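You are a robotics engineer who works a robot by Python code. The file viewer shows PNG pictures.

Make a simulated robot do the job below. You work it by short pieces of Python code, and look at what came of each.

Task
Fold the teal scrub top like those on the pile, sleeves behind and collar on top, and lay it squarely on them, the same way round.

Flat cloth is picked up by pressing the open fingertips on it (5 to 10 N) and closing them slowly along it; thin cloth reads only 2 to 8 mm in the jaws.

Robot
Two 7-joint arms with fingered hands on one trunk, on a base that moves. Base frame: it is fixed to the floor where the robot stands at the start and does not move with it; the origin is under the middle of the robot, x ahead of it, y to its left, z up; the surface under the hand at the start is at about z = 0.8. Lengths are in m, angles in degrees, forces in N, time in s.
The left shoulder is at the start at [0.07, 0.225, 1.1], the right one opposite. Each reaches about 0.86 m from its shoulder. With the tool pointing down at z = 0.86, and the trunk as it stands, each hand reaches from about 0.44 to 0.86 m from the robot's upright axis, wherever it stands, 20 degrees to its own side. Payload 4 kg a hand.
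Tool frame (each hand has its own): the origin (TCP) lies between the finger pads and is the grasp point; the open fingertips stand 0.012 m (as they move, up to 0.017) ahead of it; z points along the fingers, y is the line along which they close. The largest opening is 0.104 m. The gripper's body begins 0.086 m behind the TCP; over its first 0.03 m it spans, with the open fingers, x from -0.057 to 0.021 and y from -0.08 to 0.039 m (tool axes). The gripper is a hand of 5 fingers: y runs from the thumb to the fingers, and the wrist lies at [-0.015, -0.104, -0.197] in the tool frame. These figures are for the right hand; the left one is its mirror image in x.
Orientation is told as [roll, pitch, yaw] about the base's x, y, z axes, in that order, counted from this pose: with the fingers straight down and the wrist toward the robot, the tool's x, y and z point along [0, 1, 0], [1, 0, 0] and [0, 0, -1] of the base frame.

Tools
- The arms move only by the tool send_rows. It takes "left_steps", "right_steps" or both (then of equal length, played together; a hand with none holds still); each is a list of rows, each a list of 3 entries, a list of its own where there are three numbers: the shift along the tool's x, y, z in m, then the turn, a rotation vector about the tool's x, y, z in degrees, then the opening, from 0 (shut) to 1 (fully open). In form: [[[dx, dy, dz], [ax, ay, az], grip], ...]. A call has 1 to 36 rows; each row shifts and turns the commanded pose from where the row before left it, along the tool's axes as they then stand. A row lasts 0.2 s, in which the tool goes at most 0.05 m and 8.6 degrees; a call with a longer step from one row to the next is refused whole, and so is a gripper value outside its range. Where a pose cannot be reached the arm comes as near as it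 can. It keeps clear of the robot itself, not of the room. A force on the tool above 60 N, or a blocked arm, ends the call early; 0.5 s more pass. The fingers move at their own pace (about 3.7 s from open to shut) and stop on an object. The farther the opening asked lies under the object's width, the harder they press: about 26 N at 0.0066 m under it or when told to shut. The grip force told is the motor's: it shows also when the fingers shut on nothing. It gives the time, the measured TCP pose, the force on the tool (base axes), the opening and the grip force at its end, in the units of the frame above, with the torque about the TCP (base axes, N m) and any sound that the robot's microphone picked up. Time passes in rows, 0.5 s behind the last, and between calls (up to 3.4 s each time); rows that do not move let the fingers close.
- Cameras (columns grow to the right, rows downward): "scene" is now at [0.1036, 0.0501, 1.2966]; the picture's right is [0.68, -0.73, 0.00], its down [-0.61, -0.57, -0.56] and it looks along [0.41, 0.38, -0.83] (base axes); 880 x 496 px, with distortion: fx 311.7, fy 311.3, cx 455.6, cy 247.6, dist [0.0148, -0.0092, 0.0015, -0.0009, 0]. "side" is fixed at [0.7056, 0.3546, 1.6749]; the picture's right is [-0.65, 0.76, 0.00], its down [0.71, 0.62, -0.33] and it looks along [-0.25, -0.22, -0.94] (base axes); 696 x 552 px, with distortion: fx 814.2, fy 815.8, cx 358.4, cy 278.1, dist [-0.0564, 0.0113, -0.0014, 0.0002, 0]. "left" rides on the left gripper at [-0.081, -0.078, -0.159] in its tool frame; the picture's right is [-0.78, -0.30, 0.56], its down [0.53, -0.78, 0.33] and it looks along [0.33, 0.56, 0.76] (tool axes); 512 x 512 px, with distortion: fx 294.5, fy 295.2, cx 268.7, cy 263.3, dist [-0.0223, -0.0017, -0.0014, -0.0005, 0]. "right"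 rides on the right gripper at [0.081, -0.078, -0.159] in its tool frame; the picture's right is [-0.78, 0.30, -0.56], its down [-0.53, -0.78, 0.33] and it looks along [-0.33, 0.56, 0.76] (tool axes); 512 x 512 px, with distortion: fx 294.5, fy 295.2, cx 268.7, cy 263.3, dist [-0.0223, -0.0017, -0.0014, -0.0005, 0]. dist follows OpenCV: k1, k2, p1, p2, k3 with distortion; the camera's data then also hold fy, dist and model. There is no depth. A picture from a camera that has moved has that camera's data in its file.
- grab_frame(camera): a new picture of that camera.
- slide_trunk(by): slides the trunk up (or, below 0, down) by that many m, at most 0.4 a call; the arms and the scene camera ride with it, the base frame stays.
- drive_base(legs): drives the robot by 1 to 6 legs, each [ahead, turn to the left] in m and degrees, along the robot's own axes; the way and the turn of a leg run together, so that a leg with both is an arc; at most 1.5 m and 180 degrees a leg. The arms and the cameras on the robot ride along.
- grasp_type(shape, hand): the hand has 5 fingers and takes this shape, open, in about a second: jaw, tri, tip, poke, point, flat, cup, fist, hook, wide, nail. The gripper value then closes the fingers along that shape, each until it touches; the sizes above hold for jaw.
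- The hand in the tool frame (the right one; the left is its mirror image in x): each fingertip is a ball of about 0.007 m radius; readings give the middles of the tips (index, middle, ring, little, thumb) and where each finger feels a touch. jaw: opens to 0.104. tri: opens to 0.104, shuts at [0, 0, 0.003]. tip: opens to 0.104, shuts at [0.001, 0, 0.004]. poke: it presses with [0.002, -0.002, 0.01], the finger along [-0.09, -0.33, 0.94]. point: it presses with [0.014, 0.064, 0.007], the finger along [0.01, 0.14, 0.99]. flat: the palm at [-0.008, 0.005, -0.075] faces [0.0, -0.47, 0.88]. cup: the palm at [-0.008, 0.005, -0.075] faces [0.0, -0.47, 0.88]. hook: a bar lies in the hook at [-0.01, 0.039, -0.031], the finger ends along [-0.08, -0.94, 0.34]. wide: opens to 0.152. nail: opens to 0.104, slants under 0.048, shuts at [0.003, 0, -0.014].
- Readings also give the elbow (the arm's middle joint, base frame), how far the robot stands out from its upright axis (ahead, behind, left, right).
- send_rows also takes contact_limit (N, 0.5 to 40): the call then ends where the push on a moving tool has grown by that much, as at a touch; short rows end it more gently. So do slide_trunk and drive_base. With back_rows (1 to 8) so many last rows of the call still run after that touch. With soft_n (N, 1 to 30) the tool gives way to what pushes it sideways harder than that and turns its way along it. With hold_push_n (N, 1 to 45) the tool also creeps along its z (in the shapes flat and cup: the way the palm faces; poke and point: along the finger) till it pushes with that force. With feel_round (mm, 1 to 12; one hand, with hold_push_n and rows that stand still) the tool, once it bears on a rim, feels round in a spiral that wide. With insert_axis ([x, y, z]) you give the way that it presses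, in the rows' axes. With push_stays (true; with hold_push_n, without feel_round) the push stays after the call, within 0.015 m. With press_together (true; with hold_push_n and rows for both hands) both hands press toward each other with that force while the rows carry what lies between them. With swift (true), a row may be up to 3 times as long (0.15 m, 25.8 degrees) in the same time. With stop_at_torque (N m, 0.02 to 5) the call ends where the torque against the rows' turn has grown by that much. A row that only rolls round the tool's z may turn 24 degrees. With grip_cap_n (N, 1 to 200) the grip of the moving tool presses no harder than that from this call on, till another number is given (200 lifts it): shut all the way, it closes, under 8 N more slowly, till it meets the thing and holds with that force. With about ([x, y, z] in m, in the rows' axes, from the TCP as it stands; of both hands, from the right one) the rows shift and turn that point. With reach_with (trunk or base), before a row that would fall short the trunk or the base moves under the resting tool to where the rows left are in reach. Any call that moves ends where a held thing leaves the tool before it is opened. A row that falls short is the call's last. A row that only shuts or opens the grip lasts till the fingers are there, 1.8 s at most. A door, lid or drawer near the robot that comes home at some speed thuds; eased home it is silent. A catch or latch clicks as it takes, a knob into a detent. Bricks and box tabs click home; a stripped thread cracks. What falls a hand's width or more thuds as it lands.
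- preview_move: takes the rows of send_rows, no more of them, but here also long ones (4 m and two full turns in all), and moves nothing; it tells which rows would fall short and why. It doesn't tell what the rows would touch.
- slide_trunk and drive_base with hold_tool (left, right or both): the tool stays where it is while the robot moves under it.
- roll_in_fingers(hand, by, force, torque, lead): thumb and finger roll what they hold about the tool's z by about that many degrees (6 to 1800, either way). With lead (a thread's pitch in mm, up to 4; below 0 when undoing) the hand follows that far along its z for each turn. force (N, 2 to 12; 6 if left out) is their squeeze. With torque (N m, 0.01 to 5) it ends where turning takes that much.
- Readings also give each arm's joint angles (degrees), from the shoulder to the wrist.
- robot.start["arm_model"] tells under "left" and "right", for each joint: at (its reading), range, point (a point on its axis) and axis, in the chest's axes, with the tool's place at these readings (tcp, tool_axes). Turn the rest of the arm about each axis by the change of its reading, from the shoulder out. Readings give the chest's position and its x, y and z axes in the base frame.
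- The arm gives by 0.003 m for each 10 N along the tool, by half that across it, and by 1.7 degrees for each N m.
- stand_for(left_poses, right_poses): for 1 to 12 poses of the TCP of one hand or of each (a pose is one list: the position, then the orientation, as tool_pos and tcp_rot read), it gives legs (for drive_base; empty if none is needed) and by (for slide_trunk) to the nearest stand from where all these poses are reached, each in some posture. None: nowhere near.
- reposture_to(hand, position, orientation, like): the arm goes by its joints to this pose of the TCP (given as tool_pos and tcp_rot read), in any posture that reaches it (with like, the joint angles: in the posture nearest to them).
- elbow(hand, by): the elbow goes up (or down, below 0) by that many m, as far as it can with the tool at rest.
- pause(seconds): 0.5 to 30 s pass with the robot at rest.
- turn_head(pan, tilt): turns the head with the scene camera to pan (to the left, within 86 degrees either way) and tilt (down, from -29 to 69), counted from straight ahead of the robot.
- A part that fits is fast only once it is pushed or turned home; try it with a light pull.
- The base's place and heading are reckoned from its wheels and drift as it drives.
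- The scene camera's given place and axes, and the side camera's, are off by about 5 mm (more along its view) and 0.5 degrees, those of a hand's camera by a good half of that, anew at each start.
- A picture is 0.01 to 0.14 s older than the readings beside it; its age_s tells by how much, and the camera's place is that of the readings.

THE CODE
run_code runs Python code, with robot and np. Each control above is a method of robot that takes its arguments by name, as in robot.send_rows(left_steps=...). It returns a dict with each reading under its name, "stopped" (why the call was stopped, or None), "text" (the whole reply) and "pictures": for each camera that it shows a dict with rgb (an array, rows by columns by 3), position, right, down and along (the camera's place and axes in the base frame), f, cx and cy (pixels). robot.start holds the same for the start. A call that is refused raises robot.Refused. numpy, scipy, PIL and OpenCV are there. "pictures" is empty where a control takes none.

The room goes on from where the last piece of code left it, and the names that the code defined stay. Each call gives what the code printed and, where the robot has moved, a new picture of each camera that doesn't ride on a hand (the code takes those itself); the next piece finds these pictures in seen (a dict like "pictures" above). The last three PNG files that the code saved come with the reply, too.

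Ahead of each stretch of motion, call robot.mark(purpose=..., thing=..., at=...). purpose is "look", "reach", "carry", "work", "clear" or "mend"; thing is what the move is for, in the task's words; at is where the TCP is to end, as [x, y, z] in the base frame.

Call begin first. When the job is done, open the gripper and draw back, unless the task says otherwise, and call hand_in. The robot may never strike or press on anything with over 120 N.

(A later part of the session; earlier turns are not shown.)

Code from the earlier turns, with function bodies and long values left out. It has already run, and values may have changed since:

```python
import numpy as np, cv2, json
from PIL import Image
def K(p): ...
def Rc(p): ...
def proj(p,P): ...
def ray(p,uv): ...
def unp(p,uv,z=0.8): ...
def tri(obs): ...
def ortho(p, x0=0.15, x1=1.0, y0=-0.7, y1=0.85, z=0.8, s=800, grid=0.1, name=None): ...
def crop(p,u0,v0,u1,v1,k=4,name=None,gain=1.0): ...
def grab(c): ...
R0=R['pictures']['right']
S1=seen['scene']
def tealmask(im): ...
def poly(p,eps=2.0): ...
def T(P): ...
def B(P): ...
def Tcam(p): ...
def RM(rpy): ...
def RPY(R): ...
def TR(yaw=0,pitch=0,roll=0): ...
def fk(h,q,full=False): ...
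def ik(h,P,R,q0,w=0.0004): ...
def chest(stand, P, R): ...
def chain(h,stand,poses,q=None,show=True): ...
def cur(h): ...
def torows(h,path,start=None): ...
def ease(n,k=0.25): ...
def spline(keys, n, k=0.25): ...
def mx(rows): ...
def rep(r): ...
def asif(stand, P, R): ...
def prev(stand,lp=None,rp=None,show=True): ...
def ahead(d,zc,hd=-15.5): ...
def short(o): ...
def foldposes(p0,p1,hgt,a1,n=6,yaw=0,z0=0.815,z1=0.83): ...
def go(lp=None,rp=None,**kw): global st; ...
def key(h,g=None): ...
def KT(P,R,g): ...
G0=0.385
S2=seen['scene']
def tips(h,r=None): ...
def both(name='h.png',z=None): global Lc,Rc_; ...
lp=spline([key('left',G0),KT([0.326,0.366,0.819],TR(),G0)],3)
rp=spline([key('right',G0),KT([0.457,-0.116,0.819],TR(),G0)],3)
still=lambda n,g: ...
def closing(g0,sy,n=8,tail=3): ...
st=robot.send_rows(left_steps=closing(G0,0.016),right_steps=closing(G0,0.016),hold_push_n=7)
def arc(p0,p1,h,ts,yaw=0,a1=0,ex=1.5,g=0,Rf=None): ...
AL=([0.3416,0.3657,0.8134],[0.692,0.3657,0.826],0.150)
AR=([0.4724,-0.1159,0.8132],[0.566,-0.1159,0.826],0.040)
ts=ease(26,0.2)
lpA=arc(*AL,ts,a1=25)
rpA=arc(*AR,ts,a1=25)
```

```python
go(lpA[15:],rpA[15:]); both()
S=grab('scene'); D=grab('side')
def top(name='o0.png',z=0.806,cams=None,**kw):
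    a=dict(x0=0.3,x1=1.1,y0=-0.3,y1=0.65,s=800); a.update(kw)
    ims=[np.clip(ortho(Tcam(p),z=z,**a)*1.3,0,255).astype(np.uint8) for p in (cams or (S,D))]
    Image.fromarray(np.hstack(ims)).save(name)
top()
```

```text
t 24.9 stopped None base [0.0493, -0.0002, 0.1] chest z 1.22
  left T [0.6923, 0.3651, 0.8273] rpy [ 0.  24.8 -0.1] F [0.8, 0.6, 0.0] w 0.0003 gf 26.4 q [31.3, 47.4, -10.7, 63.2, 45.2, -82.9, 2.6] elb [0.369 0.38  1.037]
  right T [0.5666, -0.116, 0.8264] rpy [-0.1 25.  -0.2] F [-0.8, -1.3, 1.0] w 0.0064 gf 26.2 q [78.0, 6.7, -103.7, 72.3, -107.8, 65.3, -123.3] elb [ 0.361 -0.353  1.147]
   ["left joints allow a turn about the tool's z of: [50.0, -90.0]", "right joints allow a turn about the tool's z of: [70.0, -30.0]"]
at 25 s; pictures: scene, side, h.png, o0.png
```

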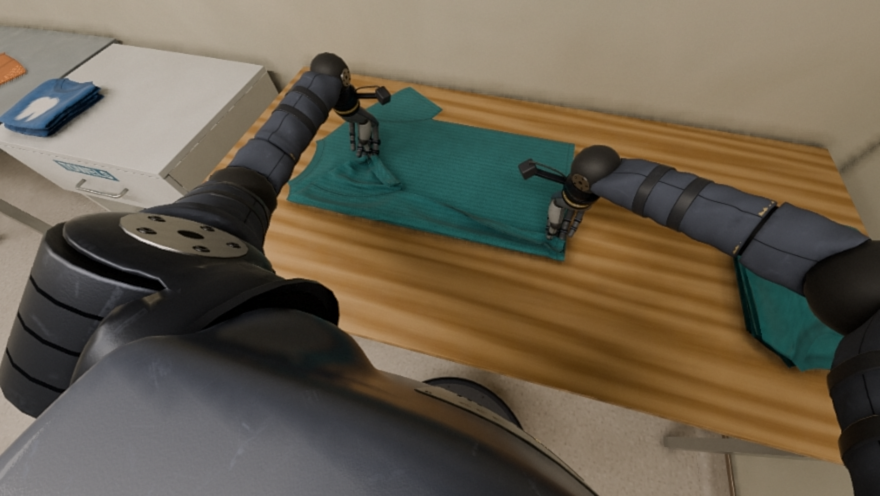

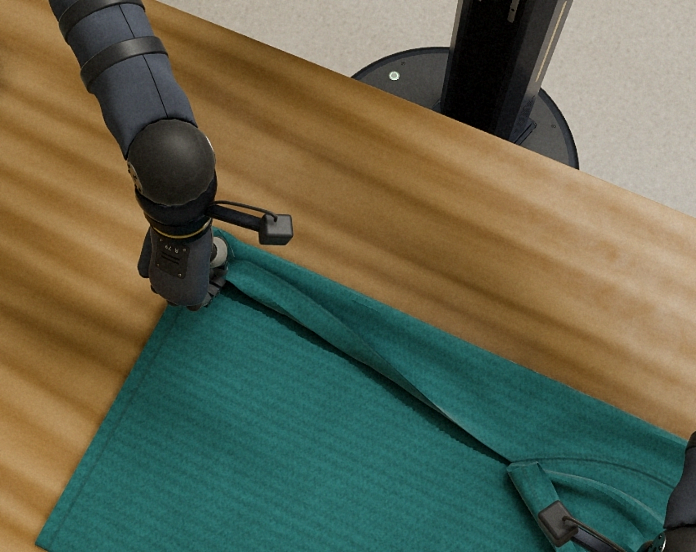

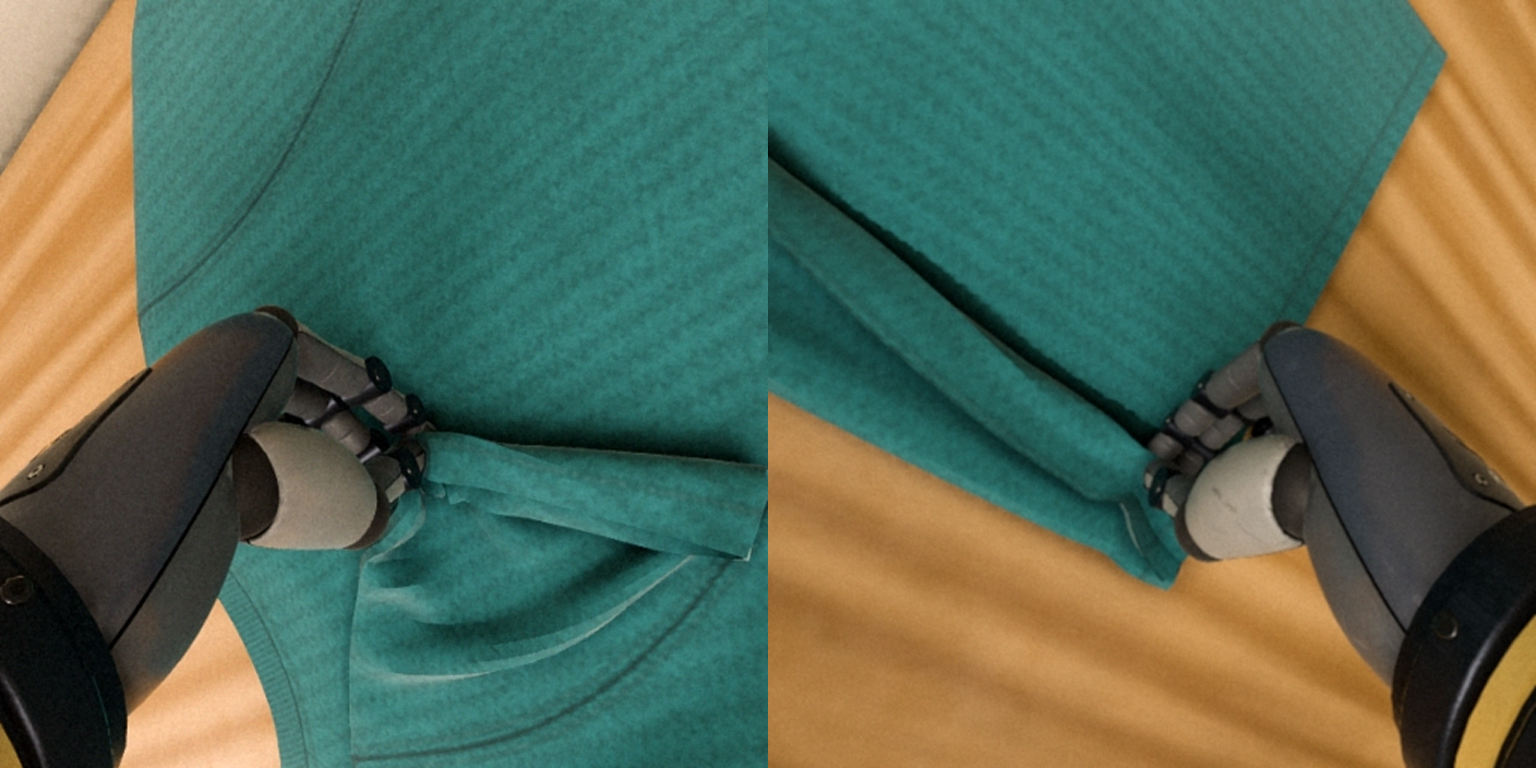

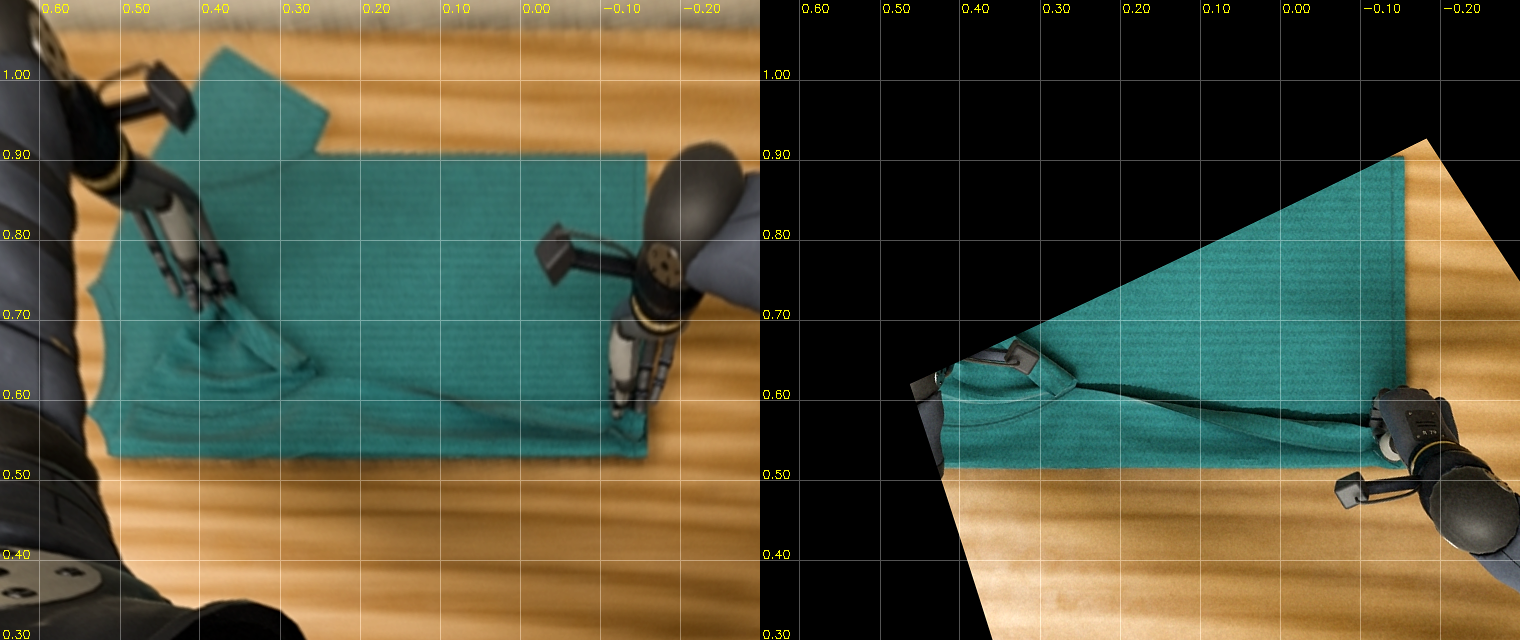

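```python
robot.mark(purpose='clear',thing='near side flap of the teal scrub top',at=B([0.715,0.3657,0.827]).tolist())
lp=spline([key('left',0),KT([0.716,0.3657,0.826],TR(0,5),0.4)],7); rp=spline([key('right',0),KT([0.588,-0.116,0.826],TR(0,5),0.4)],7)
go(lp,rp); both()
```

```text
t 27.0 stopped None base [0.0493, -0.0002, 0.1] chest z 1.2199
  left T [0.7156, 0.3656, 0.8255] rpy [ 0.2  5.2 -0.2] F [-1.3, 0.2, -2.0] w 0.0383 gf 0.1 q [16.3, 48.5, -2.1, 76.3, 43.2, -63.9, 7.1] elb [0.32  0.401 1.015]
  right T [0.5874, -0.1159, 0.8264] rpy [0.1 4.8 0. ] F [0.8, -2.2, -0.1] w 0.04 gf 0.1 q [78.0, 11.4, -108.1, 85.9, -135.0, 58.0, -101.5] elb [ 0.35  -0.379  1.146]
   ["left joints allow a turn about the tool's z of: [70.0, -120.0]", "right joints allow a turn about the tool's z of: [90.0, -40.0]"]
at 27 s; pictures: scene, side, h.png
```

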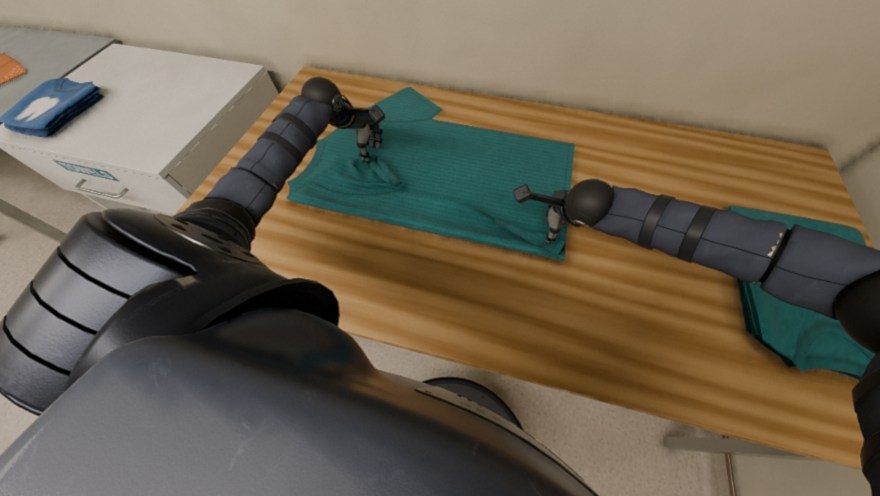

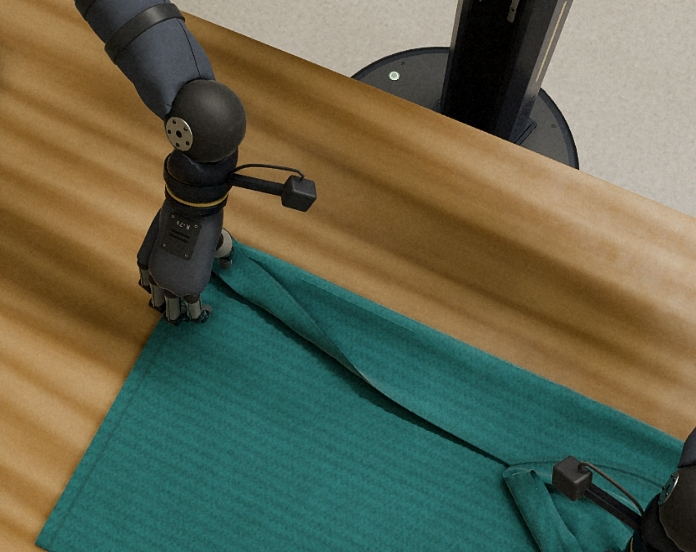

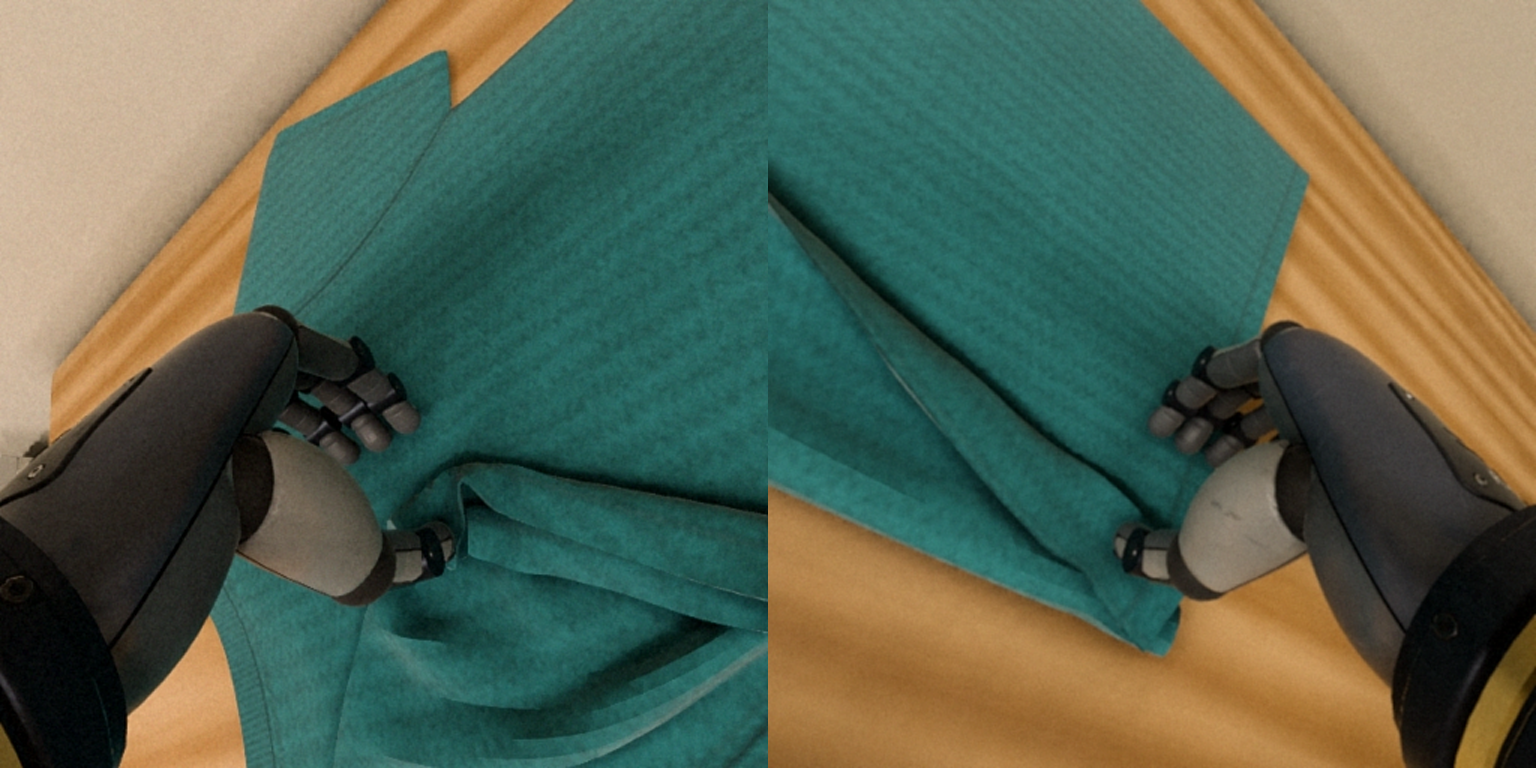

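```python
robot.mark(purpose='work',thing='smooth the edge of the near flap of the teal scrub top',at=B([0.80,0.3657,0.85]).tolist())
lp=spline([key('left',0.4),KT([0.722,0.3657,0.8245],TR(0,-10),0.4),KT([0.76,0.3657,0.8245],TR(0,-10),0.4),KT([0.795,0.3657,0.826],TR(0,-10),0.4),KT([0.81,0.3657,0.86],TR(0,-10),0.4)],16)
rp=spline([key('right',0.4),KT([0.592,-0.116,0.8245],TR(0,-10),0.4),KT([0.63,-0.116,0.8245],TR(0,-10),0.4),KT([0.668,-0.116,0.826],TR(0,-10),0.4),KT([0.683,-0.116,0.86],TR(0,-10),0.4)],16)
print(short(robot.preview_move(left_steps=torows('left',lp),right_steps=torows('right',rp))))
go(lp,rp); both(); S=grab('scene'); D=grab('side'); top()
```

```text
['every row is in reach']
t 30.8 stopped None base [0.0493, -0.0002, 0.1] chest z 1.22
  left T [0.8097, 0.3662, 0.86] rpy [-0.4 -9.9  0.3] F [-1.1, 0.2, -2.4] w 0.0386 gf 0.1 q [28.3, 44.0, -4.1, 63.6, 40.4, -49.0, 0.5] elb [0.363 0.37  1.02 ]
  right T [0.6826, -0.1156, 0.8594] rpy [ 0.  -9.9  0. ] F [-0.5, -1.8, 0.5] w 0.0403 gf 0.0 q [78.7, 6.7, -107.6, 73.6, -146.8, 50.0, -98.2] elb [ 0.362 -0.354  1.149]
   ["left joints allow a turn about the tool's z of: [50.0, -100.0]", "right joints allow a turn about the tool's z of: [70.0, -30.0]"]
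at 31 s; pictures: scene, side, h.png, o0.png
```

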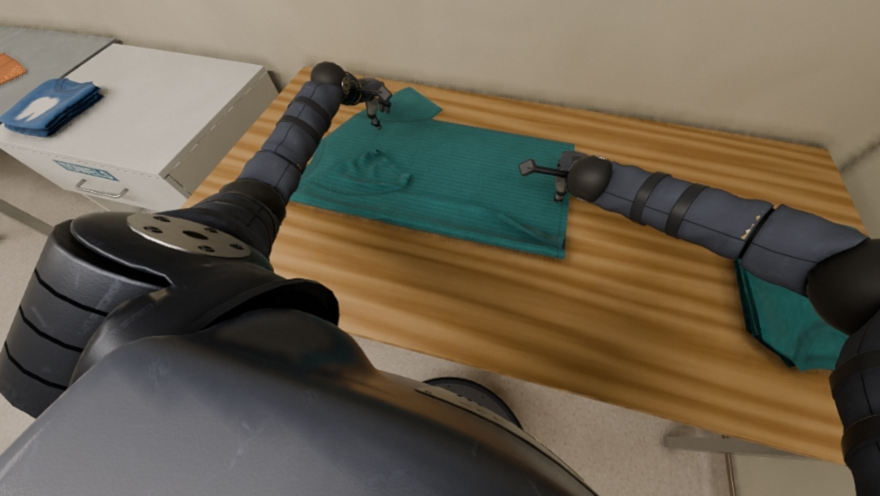

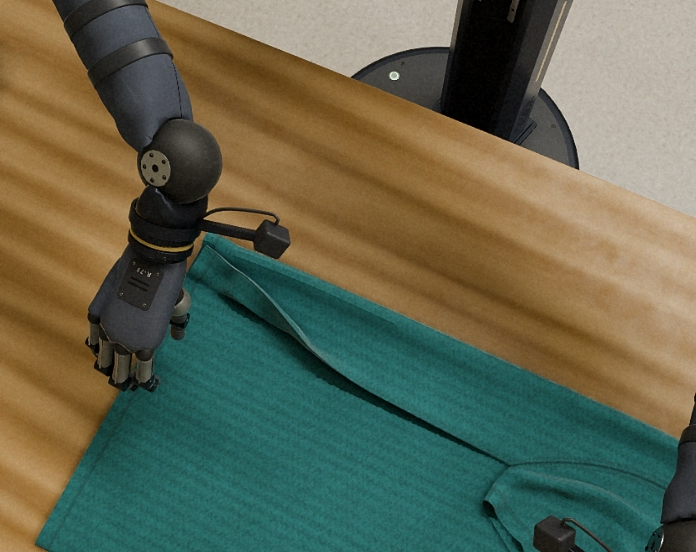

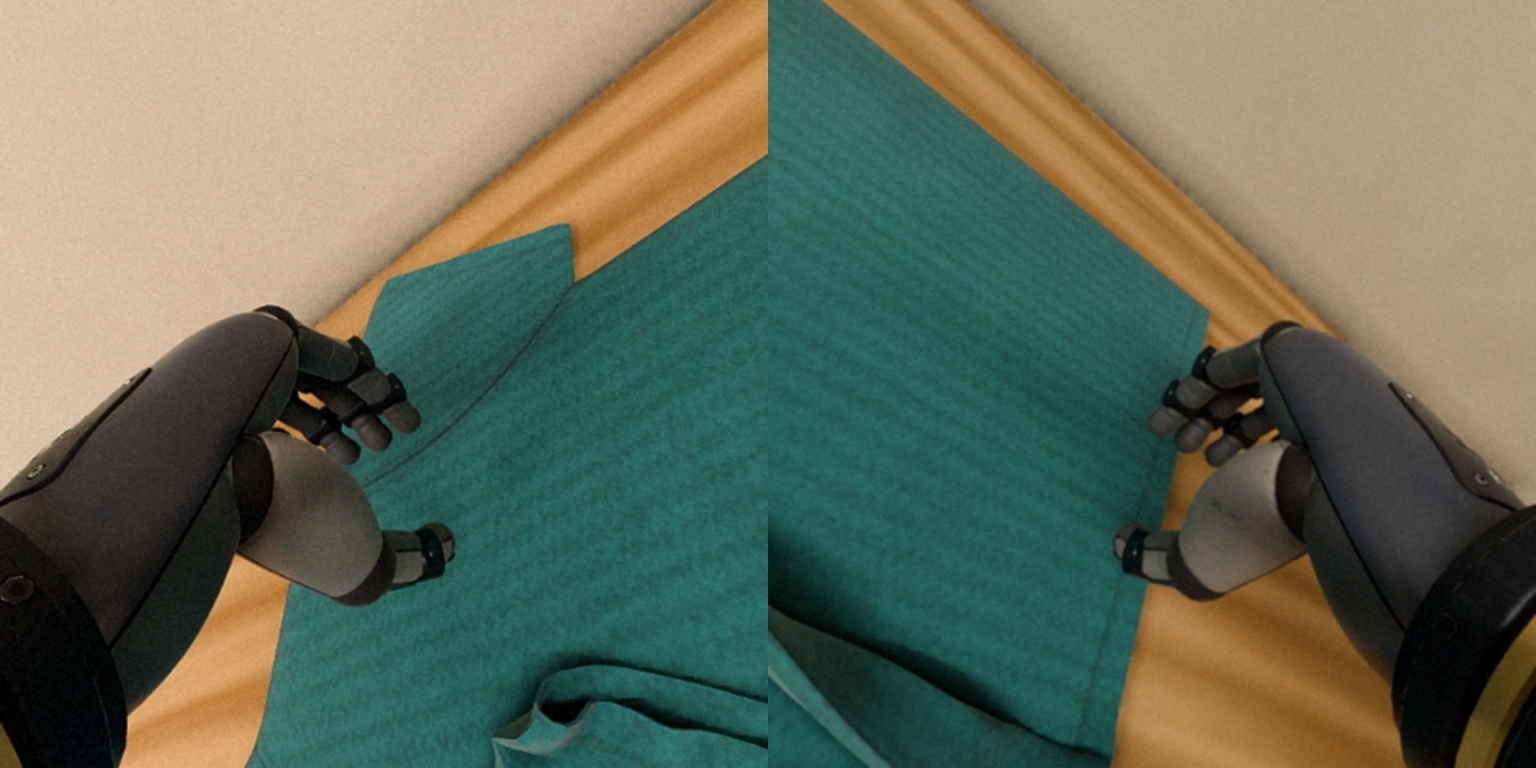

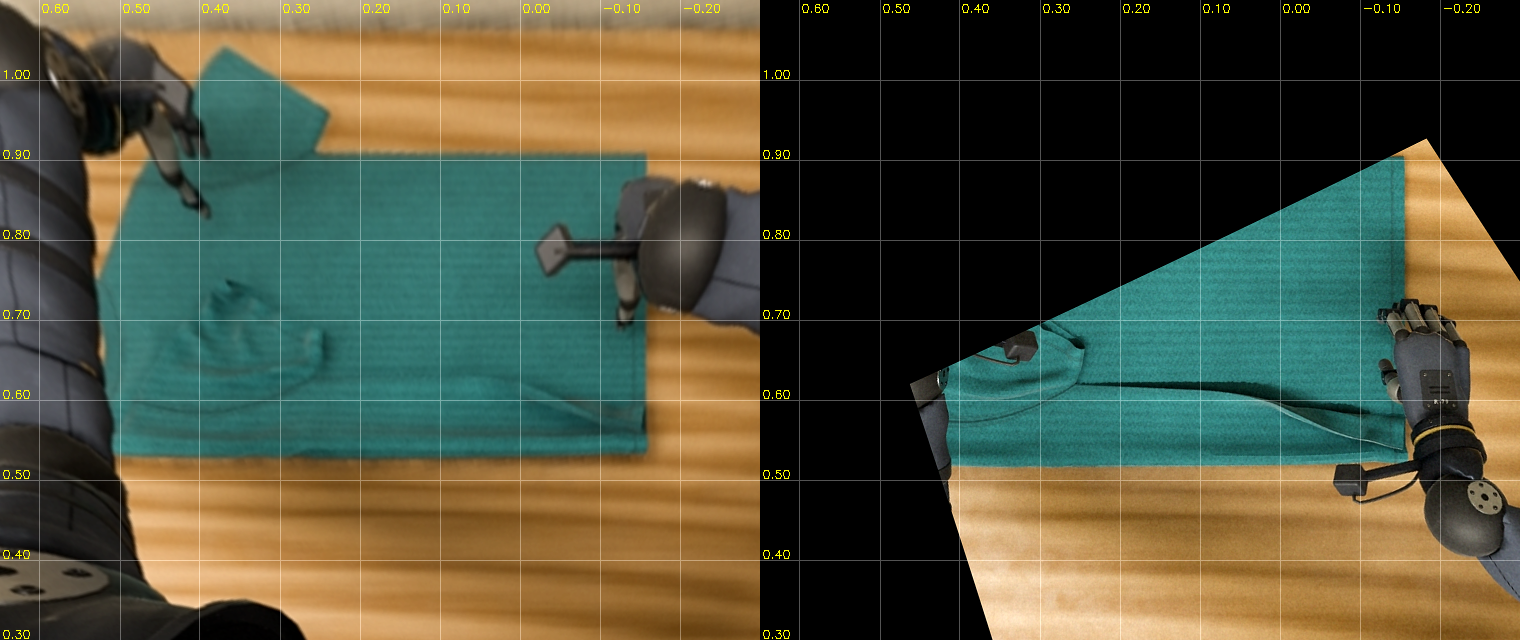

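```python
crop(D,170,200,450,440,k=4,name='c1.png',gain=1.5)
crop(S,280,130,590,270,k=4,name='c2.png',gain=1.7)
for a,b in (((207,247),(563,240)),): print(tri([(D,a),(S,b)]))
print(T(unp(D,[(207,247),(245,273),(280,310),(310,350),(350,380),(195,272),(240,297),(280,325)],0.815)))
```

```text
(array([0.569, 0.013, 0.848]), [0.0037438174631284704, 0.003743817463128505])
[[ 0.543 -0.147  0.815]
 [ 0.552 -0.094  0.815]
 [ 0.573 -0.038  0.815]
 [ 0.6    0.012  0.815]
 [ 0.611  0.066  0.815]
 [ 0.575 -0.145  0.815]
 [ 0.579 -0.085  0.815]
 [ 0.589 -0.03   0.815]]
at 31 s; pictures: c1.png, c2.png
```

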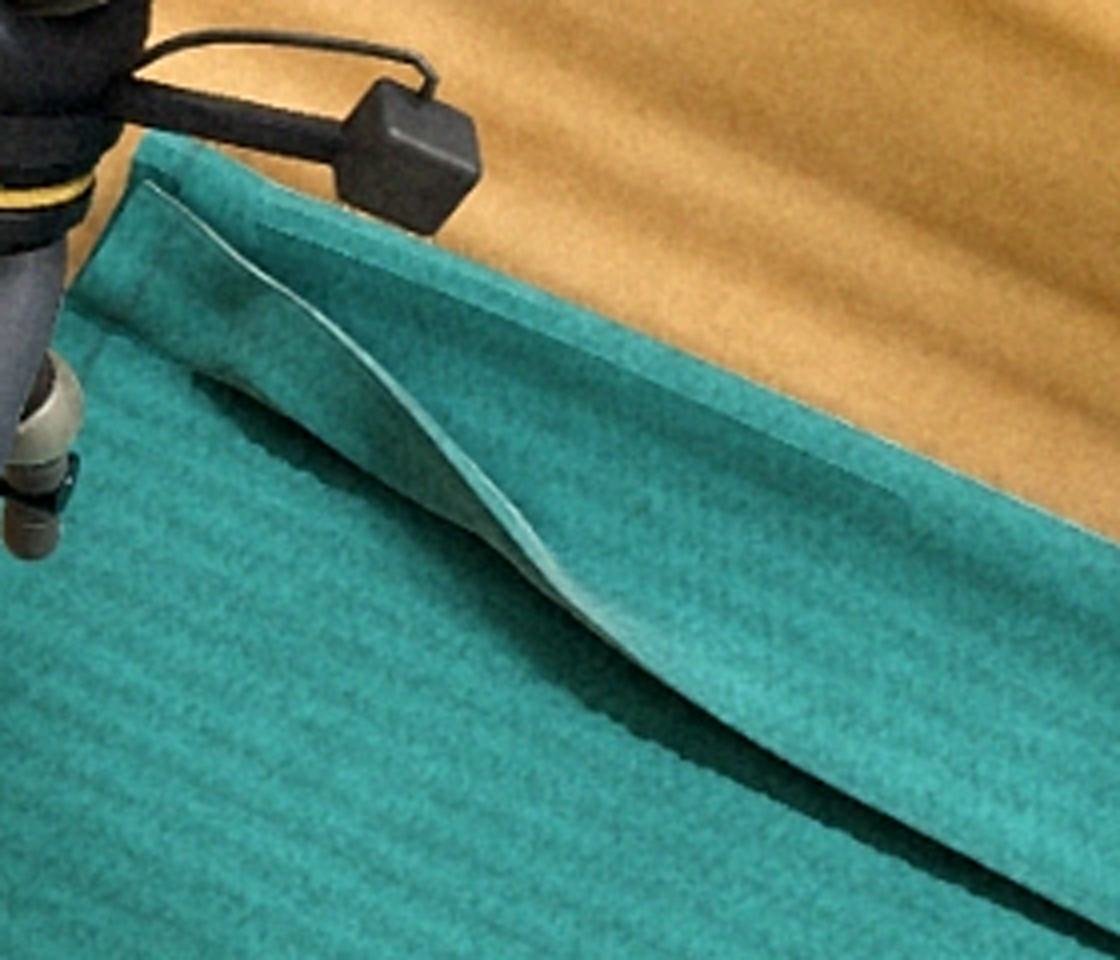

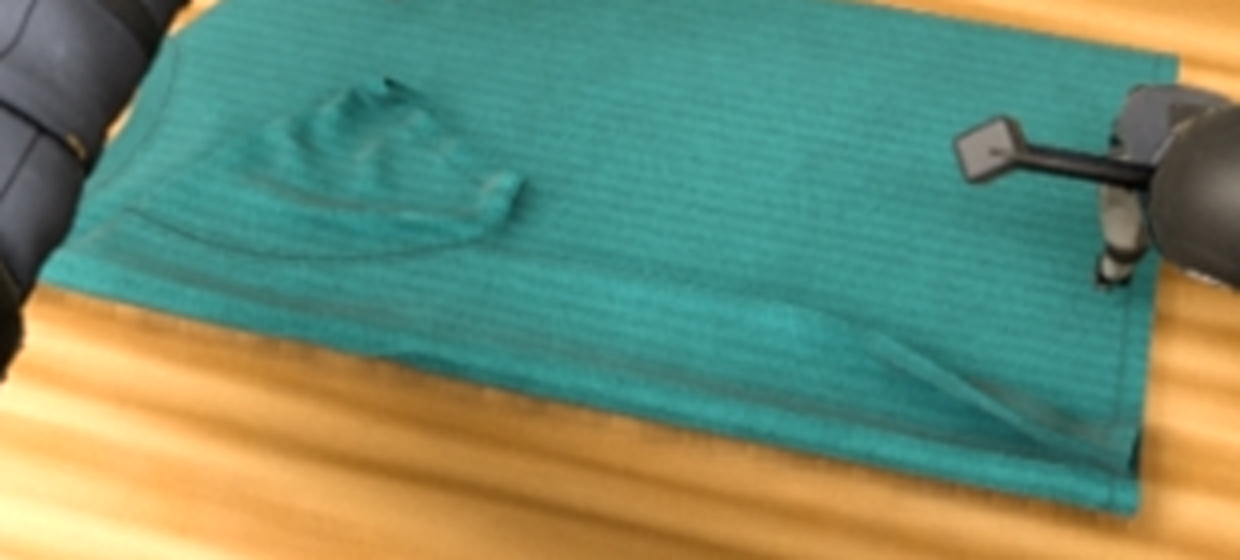

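```python
robot.mark(purpose='work',thing='smooth the edge of the near flap of the teal scrub top',at=B([0.69,-0.15,0.86]).tolist())
Rb=TR(0,-15); o=np.array([0.037,0,0.013])
th=[(0.585,-0.03,0.865),(0.557,-0.02,0.835),(0.562,-0.04,0.8185),(0.585,-0.095,0.818),(0.612,-0.135,0.818),(0.645,-0.15,0.820),(0.66,-0.145,0.85)]
rp=spline([key('right',0.4)]+[KT(np.array(t)+o,Rb,0.6) for t in th],22,k=0.15)
print(mx(torows('right',rp)),short(robot.preview_move(right_steps=torows('right',rp))))
go(None,rp); S=grab('scene'); D=grab('side'); top()
```

```text
(np.float64(0.021259179486921645), np.float64(0.8615297524651274)) ['every row is in reach']
t 36.0 stopped None base [0.0493, -0.0002, 0.1] chest z 1.2199
  left T [0.8099, 0.3664, 0.8597] rpy [-0.4 -9.9  0.2] F [-1.2, 0.3, -2.5] w 0.0386 gf 0.0 q [28.3, 44.0, -4.1, 63.6, 40.4, -48.9, 0.5] elb [0.363 0.37  1.02 ]
  right T [0.6974, -0.1455, 0.8631] rpy [ -0.2 -15.   -0.1] F [-0.6, -1.6, -0.5] w 0.0615 gf 0.0 q [80.4, 9.4, -111.8, 74.6, -153.7, 46.0, -90.9] elb [ 0.357 -0.37   1.158]
   ["right joints allow a turn about the tool's z of: [80.0, -50.0]"]
at 36 s; pictures: scene, side, o0.png
```

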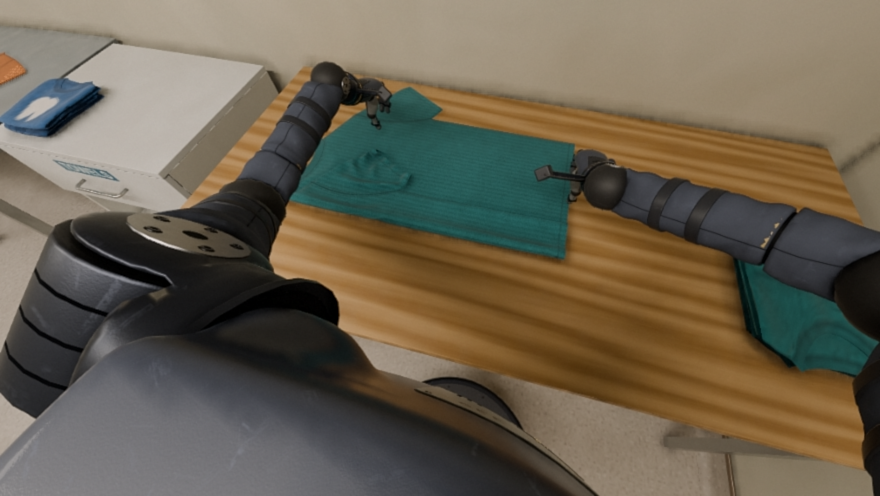

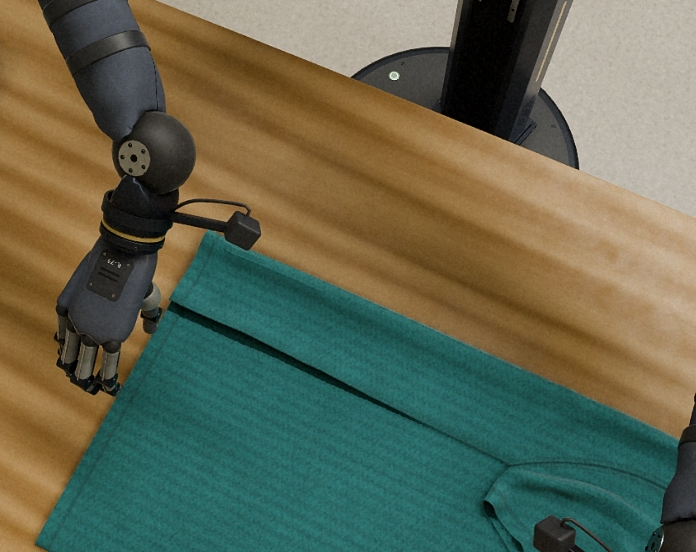

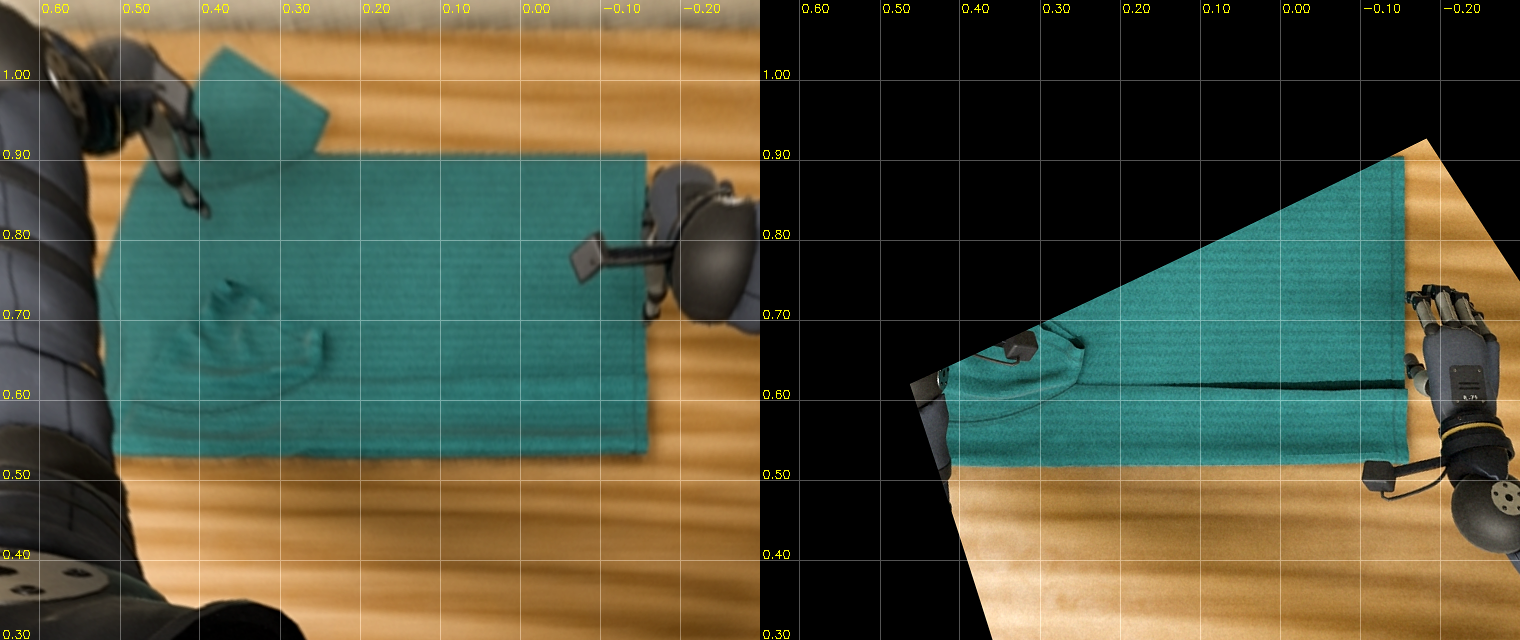

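```python
def hline(p,uvs):
    d=T(ray(p,uvs)); return T(p['position'])[:2], (d[:,:2]/np.linalg.norm(d[:,:2],axis=1)[:,None])
obs=[hline(S1,[(465,30),(464,60),(463,85)]),hline(R0,[(420,231),(470,208),(505,192)]),hline(S2,[(850,160),(875,140)])]
for c,d in obs: print(c,d,[ (c+dd*(-1.02-c[1])/dd[1]).round(3) for dd in d])
A=np.zeros((2,2));b=np.zeros(2)
for c,d in obs:
    d=d.mean(0);d/=np.linalg.norm(d);M=np.eye(2)-np.outer(d,d);A+=M;b+=M@c
print(np.linalg.solve(A,b))
print('far sleeve',T(unp(Lc,np.array([(385,280),(570,224),(575,283)])/1.5,0.804)),'edge',T(unp(Lc,np.array([(320,322),(715,0)])/1.5,0.80)))
print('hem far',T(unp(Rc_,np.array([(1209-768,313),(822-768,0)])/1.5,0.803)))
crop(Lc,180,60,420,300,k=4,name='c1.png',gain=1.2)
```

```text
[ 0.109 -0.065] [[ 0.743 -0.67 ]
 [ 0.744 -0.669]
 [ 0.745 -0.667]] [array([ 1.168, -1.02 ]), array([ 1.171, -1.02 ]), array([ 1.175, -1.02 ])]
[0.448 0.008] [[ 0.559 -0.829]
 [ 0.561 -0.828]
 [ 0.561 -0.828]] [array([ 1.14, -1.02]), array([ 1.143, -1.02 ]), array([ 1.145, -1.02 ])]
[ 0.164 -0.009] [[ 0.705 -0.709]
 [ 0.708 -0.707]] [array([ 1.169, -1.02 ]), array([ 1.176, -1.02 ])]
[ 1.094 -0.946]
far sleeve [[1.045 0.374 0.804]
 [0.956 0.237 0.804]
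 [0.908 0.258 0.804]] edge [[1.067 0.456 0.8  ]
 [1.072 0.062 0.8  ]]
hem far [[ 0.898 -0.151  0.803]
 [ 0.903  0.185  0.803]]
at 36 s; pictures: c1.png
```

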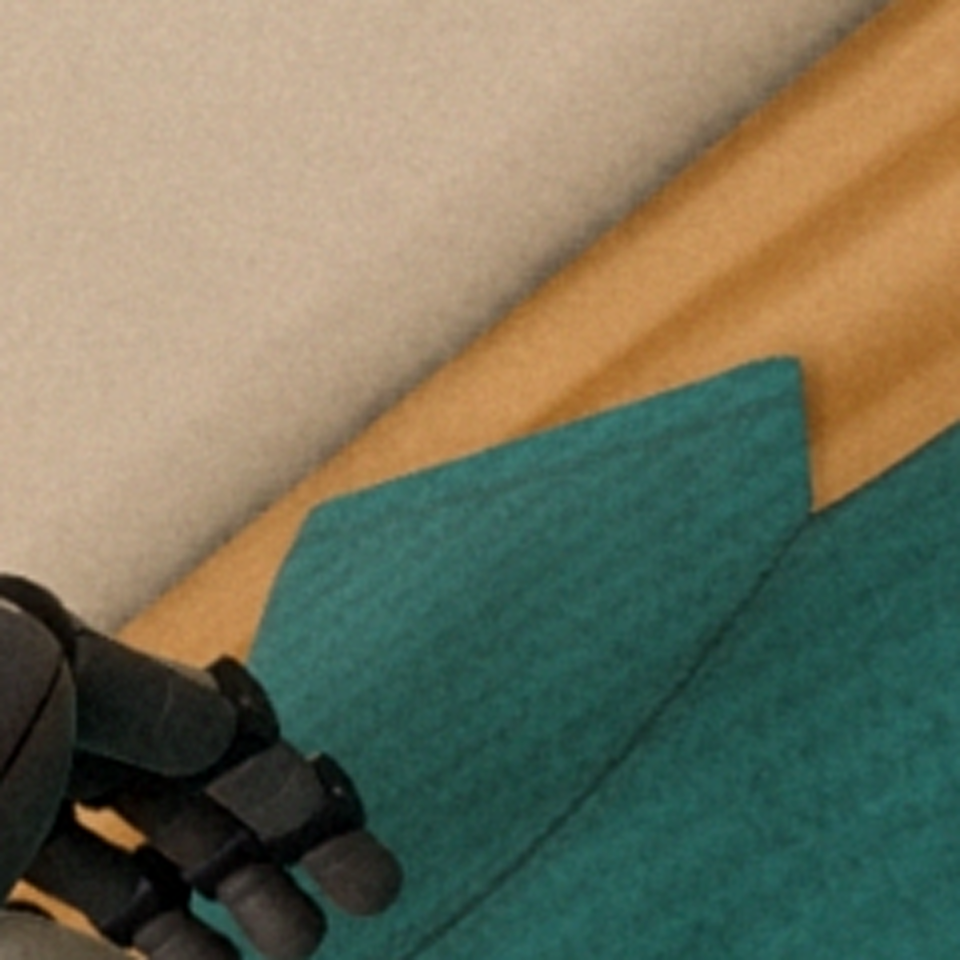

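```python
robot.mark(purpose='reach',thing='far sleeve and far hem corner of the teal scrub top',at=B([1.006,0.366,0.83]).tolist())
st=robot.slide_trunk(by=-0.08,hold_tool='both'); rep(st)
st=robot.drive_base(legs=[[0.165,0]]); rep(st)
G1=0.27
lp=spline([key('left',0.4),KT([1.006,0.366,0.832],TR(),G1)],7); rp=spline([key('right',0.6),KT([0.876,-0.12,0.832],TR(),G1)],7)
print(short(robot.preview_move(left_steps=torows('left',lp),right_steps=torows('right',rp))))
```

```text
t 37.7 stopped None base [0.0493, -0.0002, 0.1] chest z 1.1426
  left T [0.8099, 0.3665, 0.8613] rpy [-0.4 -9.9  0.2] F [-0.9, -0.7, -1.9] w 0.0386 gf 0.1 q [32.0, 47.9, -3.1, 70.9, 40.9, -59.4, 3.6] elb [0.371 0.384 0.965]
  right T [0.6978, -0.1453, 0.864] rpy [ -0.2 -15.1   0. ] F [-0.7, -2.2, -0.5] w 0.0615 gf 0.0 q [89.2, 11.9, -109.7, 81.6, -144.3, 50.0, -95.6] elb [ 0.358 -0.383  1.132]
t 39.8 stopped None base [0.2194, 0.0017, -0.4] chest z 1.1428
  left T [0.9743, 0.3176, 0.8606] rpy [ -0.3 -10.2  -0.1] F [-2.1, 0.3, -0.7] w 0.0386 gf 0.1 q [31.6, 47.8, -3.1, 71.1, 40.6, -59.0, 3.7] elb [0.535 0.337 0.964]
  right T [0.86, -0.1929, 0.8639] rpy [ -0.2 -15.1  -0.3] F [-0.4, -1.0, -1.2] w 0.0615 gf 0.0 q [89.2, 11.8, -109.8, 81.5, -144.4, 50.0, -95.5] elb [ 0.519 -0.43   1.131]
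['every row is in reach']
at 40 s; pictures: scene, side
```

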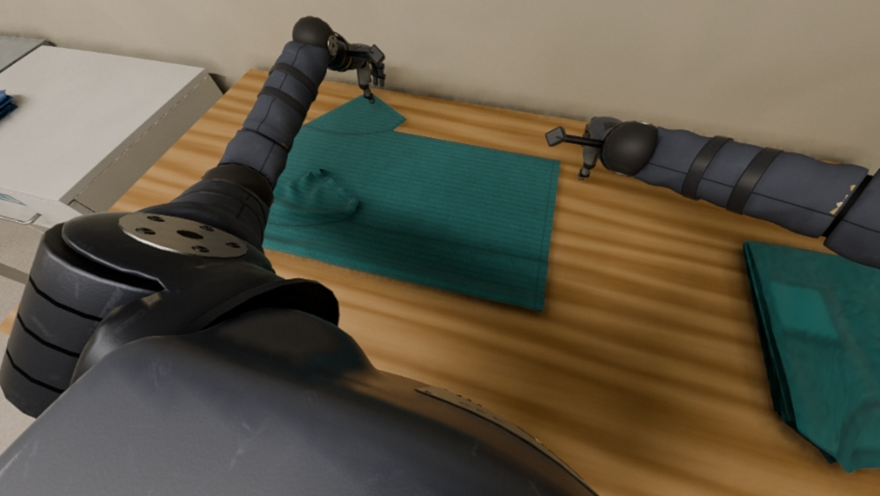

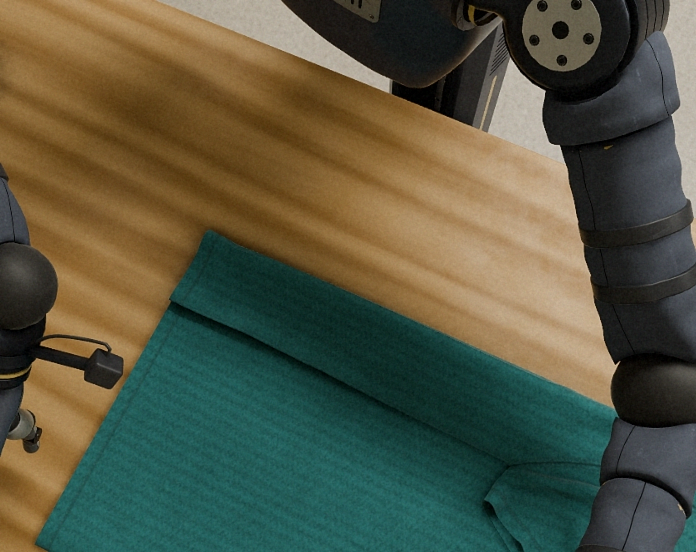

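```python
S3=seen['scene']
go(lp,rp); both(z=0.804)
for n,p in dict(L=Lc,R=Rc_).items():
    for q in poly(p): print(n,[(a.tolist(),b[:2].round(3).tolist()) for a,b in zip(q,T(unp(p,q,0.804))) if 0<a[0]<511 and 0<a[1]<511])
top(cams=(S3,),y0=-0.9,y1=0.6)
```

```text
t 41.6 stopped None base [0.2194, 0.0017, -0.4] chest z 1.1429
  left T [1.0064, 0.3655, 0.8312] rpy [-0.1  0.2  0.2] F [-1.5, -1.4, 0.6] w 0.029 gf 0.1 q [55.0, 43.5, -10.8, 35.3, 42.1, -59.0, -15.2] elb [0.603 0.299 1.02 ]
  right T [0.8767, -0.1202, 0.8314] rpy [0.  0.1 0.1] F [-1.6, -1.8, 0.2] w 0.0278 gf 0.0 q [83.0, -5.4, -101.8, 54.4, -120.9, 53.3, -121.5] elb [ 0.544 -0.333  1.099]
   ["left joints allow a turn about the tool's z of: [10.0, -70.0]", "right joints allow a turn about the tool's z of: [40.0, -30.0]"]
L [([268, 298], [1.036, 0.378]), ([259, 323], [1.021, 0.392]), ([256, 346], [1.006, 0.401]), ([269, 346], [1.001, 0.39]), ([289, 337], [0.999, 0.372]), ([298, 345], [0.991, 0.368]), ([299, 360], [0.981, 0.371]), ([294, 364], [0.981, 0.376]), ([291, 374], [0.976, 0.38]), ([262, 384], [0.978, 0.405]), ([246, 399], [0.974, 0.422]), ([283, 291], [1.034, 0.363]), ([275, 298], [1.033, 0.372])]
R [([268, 379], [0.851, -0.153]), ([266, 375], [0.853, -0.15]), ([244, 364], [0.852, -0.131]), ([243, 354], [0.858, -0.127]), ([238, 350], [0.859, -0.123]), ([238, 341], [0.865, -0.12]), ([245, 331], [0.874, -0.122]), ([254, 330], [0.878, -0.129]), ([266, 341], [0.875, -0.141]), ([278, 343], [0.878, -0.152]), ([284, 331], [0.889, -0.154]), ([286, 311], [0.906, -0.15]), ([273, 310], [0.9, -0.139]), ([269, 302], [0.904, -0.133]), ([255, 303], [0.897, -0.122]), ([250, 298], [0.898, -0.117]), ([248, 286], [0.906, -0.111])]
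at 42 s; pictures: scene, side, h.png, o0.png
```

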